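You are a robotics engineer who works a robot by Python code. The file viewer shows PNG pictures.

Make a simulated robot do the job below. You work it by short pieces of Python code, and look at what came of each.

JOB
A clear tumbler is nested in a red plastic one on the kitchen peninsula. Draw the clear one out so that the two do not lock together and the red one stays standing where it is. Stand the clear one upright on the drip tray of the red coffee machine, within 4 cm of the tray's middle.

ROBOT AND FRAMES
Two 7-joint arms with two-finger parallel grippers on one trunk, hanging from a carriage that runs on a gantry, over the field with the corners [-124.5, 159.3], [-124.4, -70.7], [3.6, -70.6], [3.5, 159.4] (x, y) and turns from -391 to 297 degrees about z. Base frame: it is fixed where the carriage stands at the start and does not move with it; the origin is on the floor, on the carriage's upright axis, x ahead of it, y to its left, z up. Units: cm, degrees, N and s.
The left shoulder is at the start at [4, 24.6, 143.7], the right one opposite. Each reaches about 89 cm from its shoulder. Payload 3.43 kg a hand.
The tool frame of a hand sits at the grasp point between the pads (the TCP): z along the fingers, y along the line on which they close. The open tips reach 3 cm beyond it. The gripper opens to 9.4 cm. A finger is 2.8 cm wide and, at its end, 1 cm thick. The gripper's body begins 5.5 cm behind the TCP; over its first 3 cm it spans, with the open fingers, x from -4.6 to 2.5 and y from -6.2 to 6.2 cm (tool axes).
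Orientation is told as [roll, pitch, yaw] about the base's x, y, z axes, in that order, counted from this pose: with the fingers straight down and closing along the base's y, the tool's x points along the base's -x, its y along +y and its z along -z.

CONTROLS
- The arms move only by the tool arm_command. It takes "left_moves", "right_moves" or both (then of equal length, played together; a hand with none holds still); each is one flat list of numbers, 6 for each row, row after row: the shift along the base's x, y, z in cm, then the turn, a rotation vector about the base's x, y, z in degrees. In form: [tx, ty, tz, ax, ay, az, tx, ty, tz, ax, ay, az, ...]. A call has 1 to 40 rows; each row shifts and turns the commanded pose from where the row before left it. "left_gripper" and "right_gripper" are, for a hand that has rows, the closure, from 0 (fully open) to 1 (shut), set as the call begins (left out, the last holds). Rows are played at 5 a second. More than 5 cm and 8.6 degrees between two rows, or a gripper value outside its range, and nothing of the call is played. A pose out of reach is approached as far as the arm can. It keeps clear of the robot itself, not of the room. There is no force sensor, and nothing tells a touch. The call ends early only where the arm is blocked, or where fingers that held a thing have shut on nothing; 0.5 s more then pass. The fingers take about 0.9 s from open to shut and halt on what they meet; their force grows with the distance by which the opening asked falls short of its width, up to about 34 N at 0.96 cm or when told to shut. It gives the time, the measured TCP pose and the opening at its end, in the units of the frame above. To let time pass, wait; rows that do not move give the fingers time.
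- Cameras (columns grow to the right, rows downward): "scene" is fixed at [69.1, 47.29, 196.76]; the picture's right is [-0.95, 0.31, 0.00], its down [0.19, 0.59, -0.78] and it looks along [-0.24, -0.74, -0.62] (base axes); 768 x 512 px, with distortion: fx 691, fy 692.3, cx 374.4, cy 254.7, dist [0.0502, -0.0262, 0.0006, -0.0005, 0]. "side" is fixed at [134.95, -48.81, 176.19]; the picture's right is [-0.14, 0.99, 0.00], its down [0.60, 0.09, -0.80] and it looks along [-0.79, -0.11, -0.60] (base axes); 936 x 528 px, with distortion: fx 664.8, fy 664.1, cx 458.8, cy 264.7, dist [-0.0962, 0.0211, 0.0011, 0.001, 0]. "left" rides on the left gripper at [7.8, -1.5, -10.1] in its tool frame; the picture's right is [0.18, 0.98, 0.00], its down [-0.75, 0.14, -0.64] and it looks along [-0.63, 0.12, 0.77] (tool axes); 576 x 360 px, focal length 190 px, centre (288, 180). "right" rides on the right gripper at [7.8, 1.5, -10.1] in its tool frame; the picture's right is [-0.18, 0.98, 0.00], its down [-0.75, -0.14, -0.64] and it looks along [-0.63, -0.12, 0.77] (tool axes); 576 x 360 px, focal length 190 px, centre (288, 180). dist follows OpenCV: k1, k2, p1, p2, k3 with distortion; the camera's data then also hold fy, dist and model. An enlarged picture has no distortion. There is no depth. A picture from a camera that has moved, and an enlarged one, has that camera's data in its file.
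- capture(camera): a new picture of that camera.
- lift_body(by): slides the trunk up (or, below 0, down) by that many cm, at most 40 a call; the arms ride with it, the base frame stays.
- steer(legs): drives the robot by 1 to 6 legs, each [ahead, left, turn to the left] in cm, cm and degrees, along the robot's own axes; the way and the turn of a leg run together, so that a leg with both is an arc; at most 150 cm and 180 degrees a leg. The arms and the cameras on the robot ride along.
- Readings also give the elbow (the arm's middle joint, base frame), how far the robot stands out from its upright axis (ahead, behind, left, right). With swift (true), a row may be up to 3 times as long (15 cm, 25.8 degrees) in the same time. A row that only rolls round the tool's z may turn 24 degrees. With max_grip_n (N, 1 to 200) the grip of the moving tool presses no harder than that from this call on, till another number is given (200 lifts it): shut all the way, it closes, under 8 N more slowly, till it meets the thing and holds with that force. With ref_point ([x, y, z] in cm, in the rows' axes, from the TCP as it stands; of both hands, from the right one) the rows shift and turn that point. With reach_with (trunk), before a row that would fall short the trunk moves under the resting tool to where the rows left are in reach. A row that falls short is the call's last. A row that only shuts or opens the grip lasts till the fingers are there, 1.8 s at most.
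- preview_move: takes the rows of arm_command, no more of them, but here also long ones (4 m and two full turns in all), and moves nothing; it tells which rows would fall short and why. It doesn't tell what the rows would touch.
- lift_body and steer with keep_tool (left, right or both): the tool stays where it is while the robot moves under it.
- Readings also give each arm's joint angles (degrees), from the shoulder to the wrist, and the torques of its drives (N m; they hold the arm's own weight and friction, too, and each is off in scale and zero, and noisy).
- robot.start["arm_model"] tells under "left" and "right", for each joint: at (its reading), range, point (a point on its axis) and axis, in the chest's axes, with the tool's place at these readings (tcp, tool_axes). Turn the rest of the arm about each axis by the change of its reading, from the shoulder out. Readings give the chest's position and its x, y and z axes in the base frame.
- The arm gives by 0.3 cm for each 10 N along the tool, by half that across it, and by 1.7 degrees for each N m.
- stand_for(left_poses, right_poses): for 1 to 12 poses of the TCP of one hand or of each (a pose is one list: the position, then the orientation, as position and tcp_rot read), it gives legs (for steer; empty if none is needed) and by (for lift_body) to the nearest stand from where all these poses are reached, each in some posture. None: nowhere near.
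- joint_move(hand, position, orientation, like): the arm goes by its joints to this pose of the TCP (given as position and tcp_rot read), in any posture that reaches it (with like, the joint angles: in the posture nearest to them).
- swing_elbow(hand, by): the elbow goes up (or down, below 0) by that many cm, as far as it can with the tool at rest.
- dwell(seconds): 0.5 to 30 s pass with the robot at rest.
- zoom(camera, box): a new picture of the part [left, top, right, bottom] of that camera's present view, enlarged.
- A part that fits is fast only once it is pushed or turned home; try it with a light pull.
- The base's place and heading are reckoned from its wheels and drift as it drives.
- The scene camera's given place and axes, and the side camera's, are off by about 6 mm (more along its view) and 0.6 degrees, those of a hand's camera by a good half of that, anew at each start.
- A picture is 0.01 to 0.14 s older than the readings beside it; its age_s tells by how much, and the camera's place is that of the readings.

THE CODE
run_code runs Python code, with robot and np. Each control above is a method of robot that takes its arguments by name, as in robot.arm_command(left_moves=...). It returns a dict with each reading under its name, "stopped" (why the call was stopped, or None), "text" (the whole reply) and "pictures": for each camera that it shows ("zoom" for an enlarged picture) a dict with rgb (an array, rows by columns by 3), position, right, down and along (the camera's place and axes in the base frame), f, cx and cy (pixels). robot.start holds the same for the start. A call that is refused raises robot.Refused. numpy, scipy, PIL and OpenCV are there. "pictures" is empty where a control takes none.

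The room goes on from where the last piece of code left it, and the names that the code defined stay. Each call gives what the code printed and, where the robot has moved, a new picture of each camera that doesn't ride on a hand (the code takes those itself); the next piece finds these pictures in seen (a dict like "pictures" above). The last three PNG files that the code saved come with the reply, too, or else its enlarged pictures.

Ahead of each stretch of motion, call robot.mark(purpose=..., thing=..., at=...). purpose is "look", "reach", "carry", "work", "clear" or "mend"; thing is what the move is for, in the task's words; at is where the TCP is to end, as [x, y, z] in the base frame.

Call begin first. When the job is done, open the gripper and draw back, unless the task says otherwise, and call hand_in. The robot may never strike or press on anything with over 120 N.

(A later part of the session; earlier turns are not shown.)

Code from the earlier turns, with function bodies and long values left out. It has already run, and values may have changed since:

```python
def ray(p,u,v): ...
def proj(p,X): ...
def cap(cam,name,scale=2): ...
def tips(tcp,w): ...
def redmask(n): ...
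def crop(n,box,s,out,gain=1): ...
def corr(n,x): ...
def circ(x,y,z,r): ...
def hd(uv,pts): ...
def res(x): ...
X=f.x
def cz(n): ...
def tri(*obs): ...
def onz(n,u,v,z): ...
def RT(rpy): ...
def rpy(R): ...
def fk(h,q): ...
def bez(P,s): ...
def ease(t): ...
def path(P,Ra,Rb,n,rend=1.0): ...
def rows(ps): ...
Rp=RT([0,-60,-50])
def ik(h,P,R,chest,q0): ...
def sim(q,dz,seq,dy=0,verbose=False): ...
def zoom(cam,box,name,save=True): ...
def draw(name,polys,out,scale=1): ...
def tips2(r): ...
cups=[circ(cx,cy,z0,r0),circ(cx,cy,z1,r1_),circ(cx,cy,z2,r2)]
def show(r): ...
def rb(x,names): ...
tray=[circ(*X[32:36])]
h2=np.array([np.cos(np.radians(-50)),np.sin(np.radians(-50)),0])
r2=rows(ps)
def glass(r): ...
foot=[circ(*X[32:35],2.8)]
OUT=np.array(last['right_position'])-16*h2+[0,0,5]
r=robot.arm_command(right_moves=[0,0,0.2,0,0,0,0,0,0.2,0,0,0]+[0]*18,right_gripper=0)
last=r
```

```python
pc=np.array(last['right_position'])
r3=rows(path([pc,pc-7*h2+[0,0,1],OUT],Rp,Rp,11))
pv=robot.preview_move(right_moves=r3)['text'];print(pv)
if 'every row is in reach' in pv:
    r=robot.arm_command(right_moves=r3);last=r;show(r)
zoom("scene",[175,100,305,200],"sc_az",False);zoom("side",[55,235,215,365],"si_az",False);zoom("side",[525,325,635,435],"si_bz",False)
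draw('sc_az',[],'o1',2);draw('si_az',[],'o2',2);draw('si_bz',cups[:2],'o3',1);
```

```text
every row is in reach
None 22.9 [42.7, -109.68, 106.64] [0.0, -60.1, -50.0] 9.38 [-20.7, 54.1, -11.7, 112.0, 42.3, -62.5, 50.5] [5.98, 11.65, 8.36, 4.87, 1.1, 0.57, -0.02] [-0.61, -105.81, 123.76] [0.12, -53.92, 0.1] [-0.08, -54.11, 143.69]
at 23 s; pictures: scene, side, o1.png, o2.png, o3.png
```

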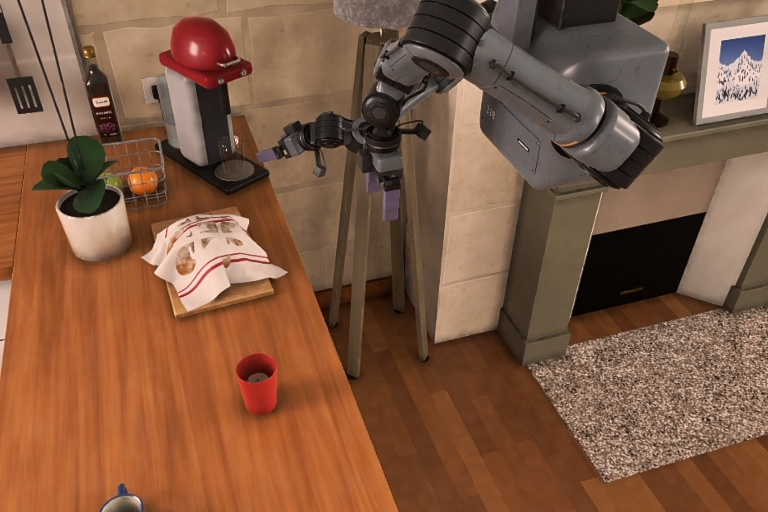

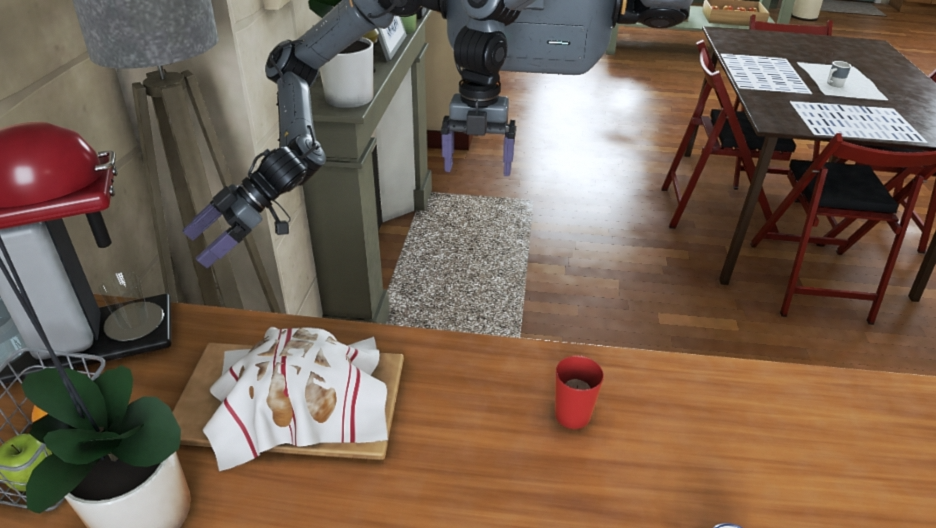

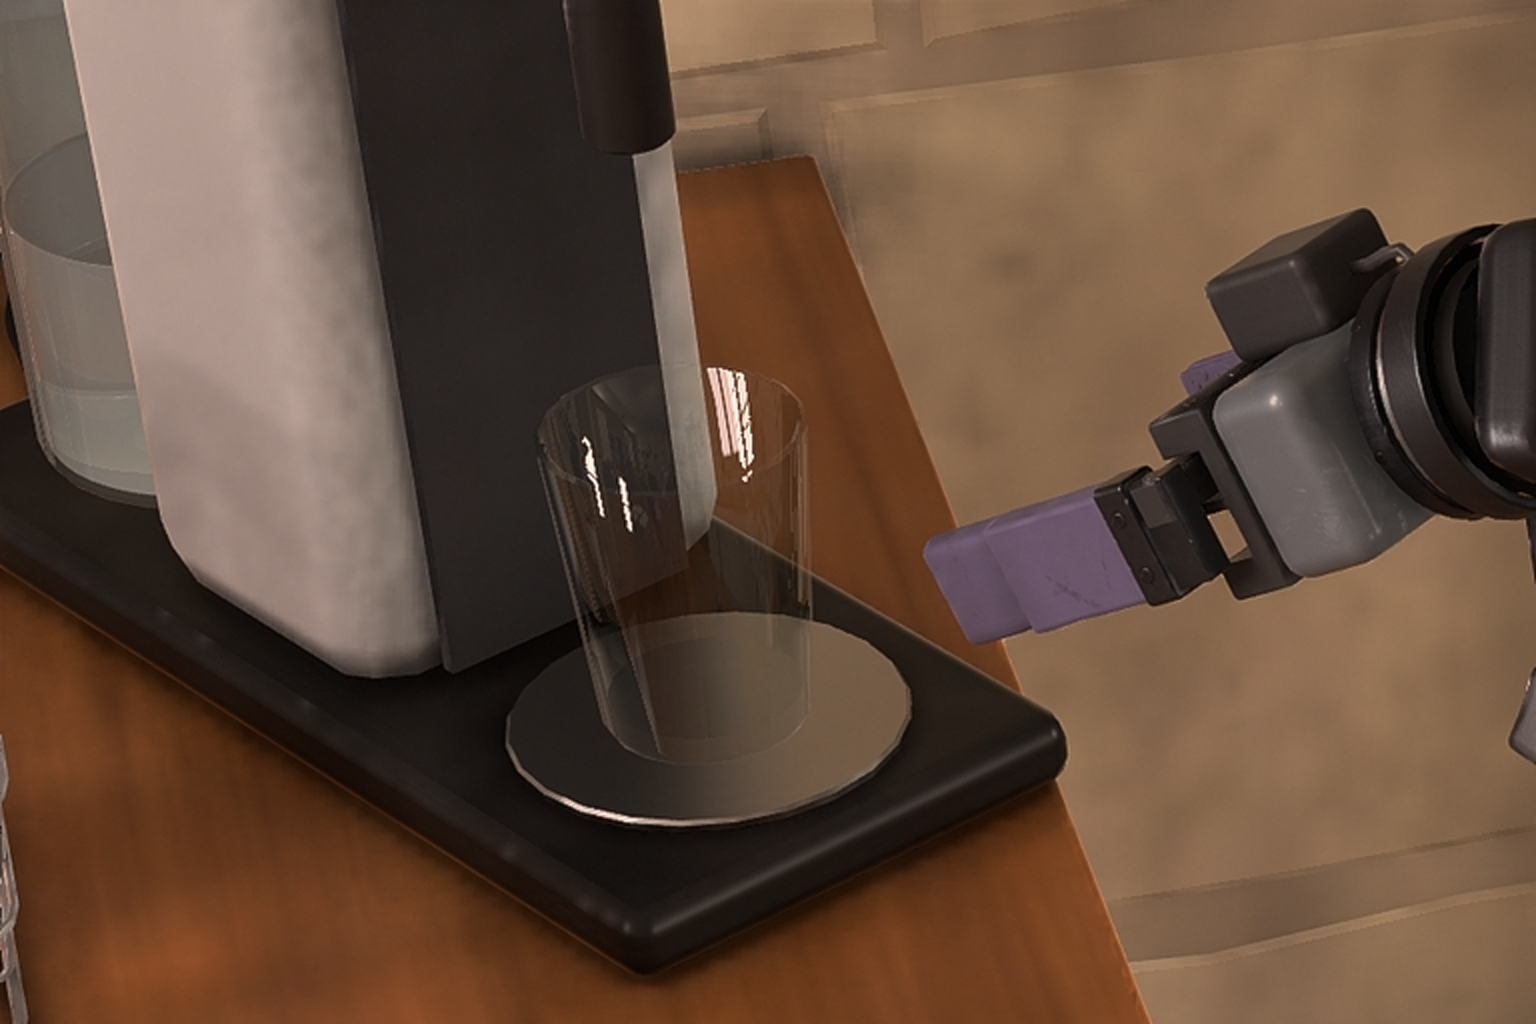

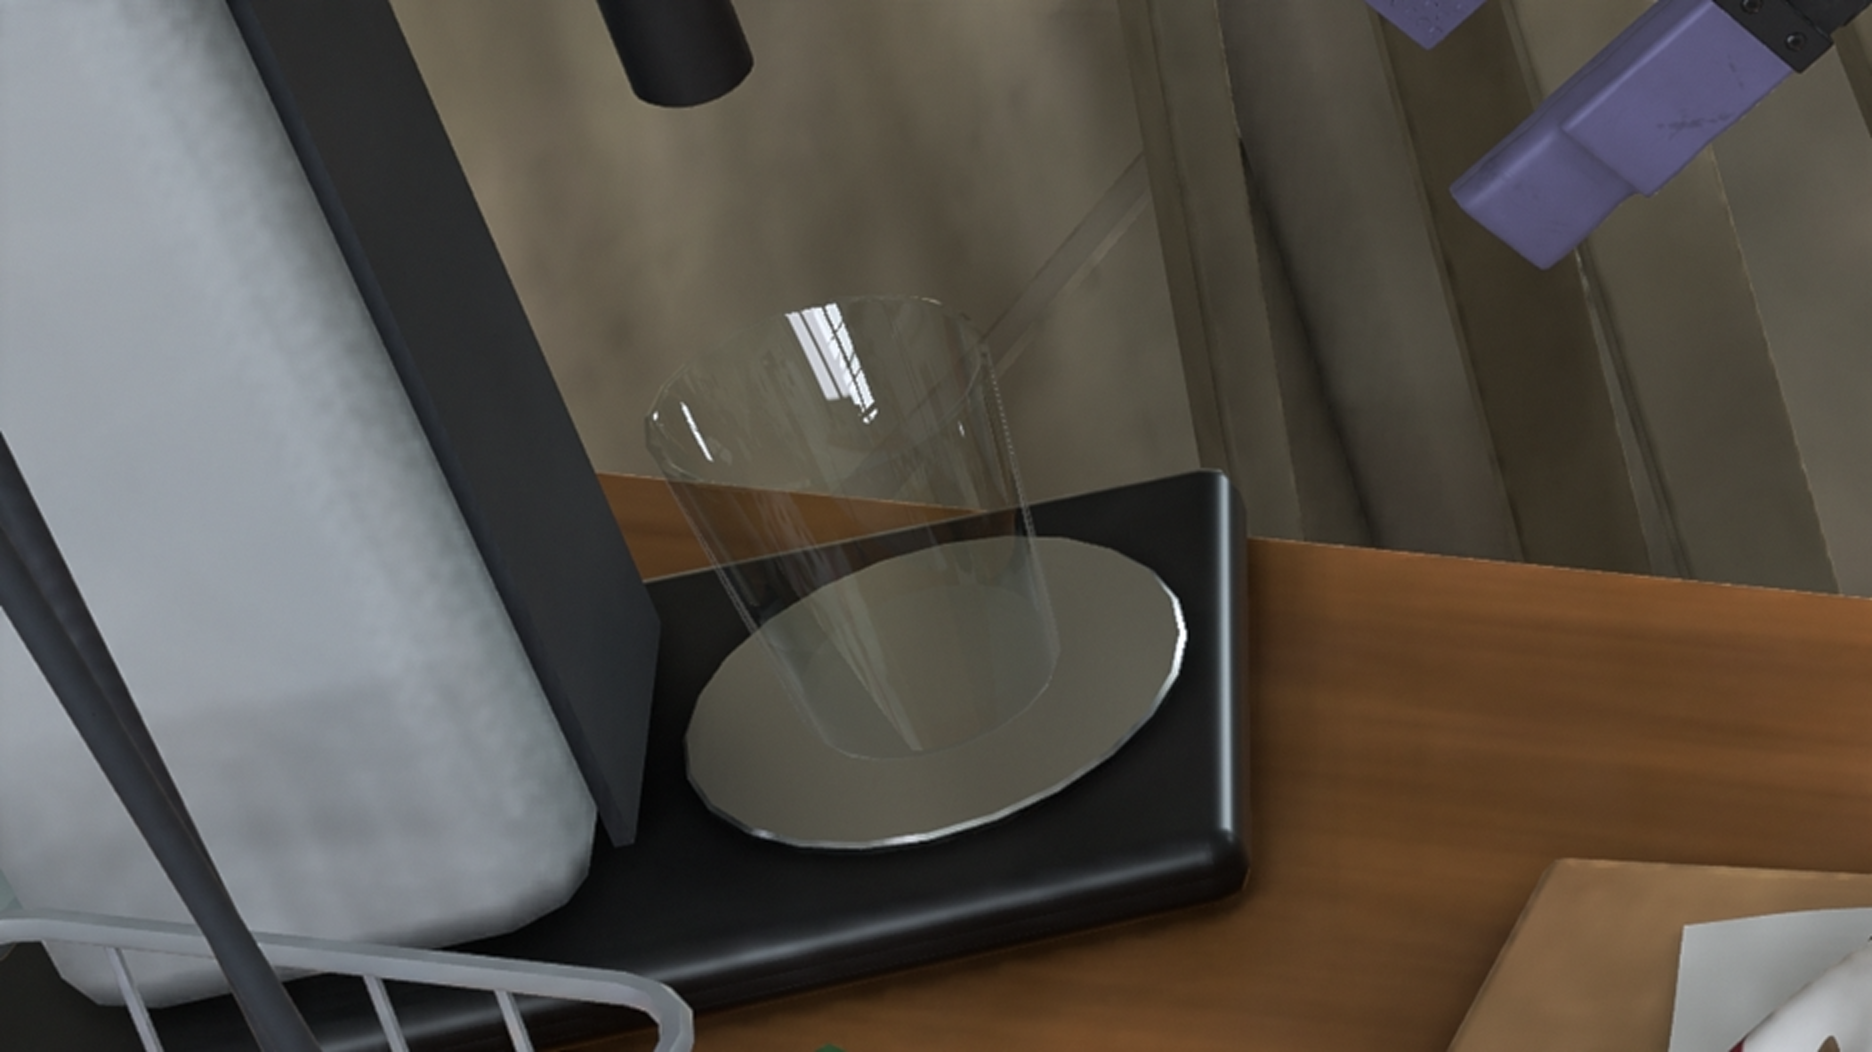

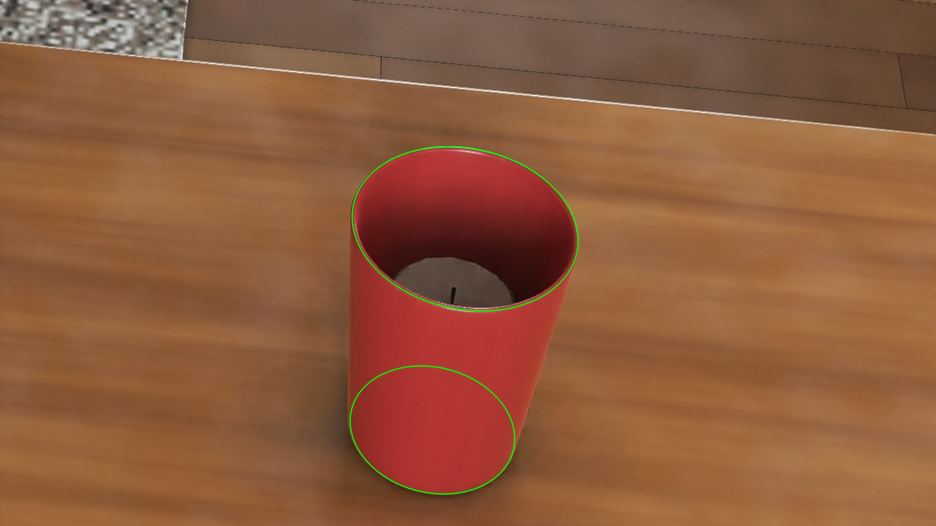

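Request:
hand_in()

```text
Handed in.
```

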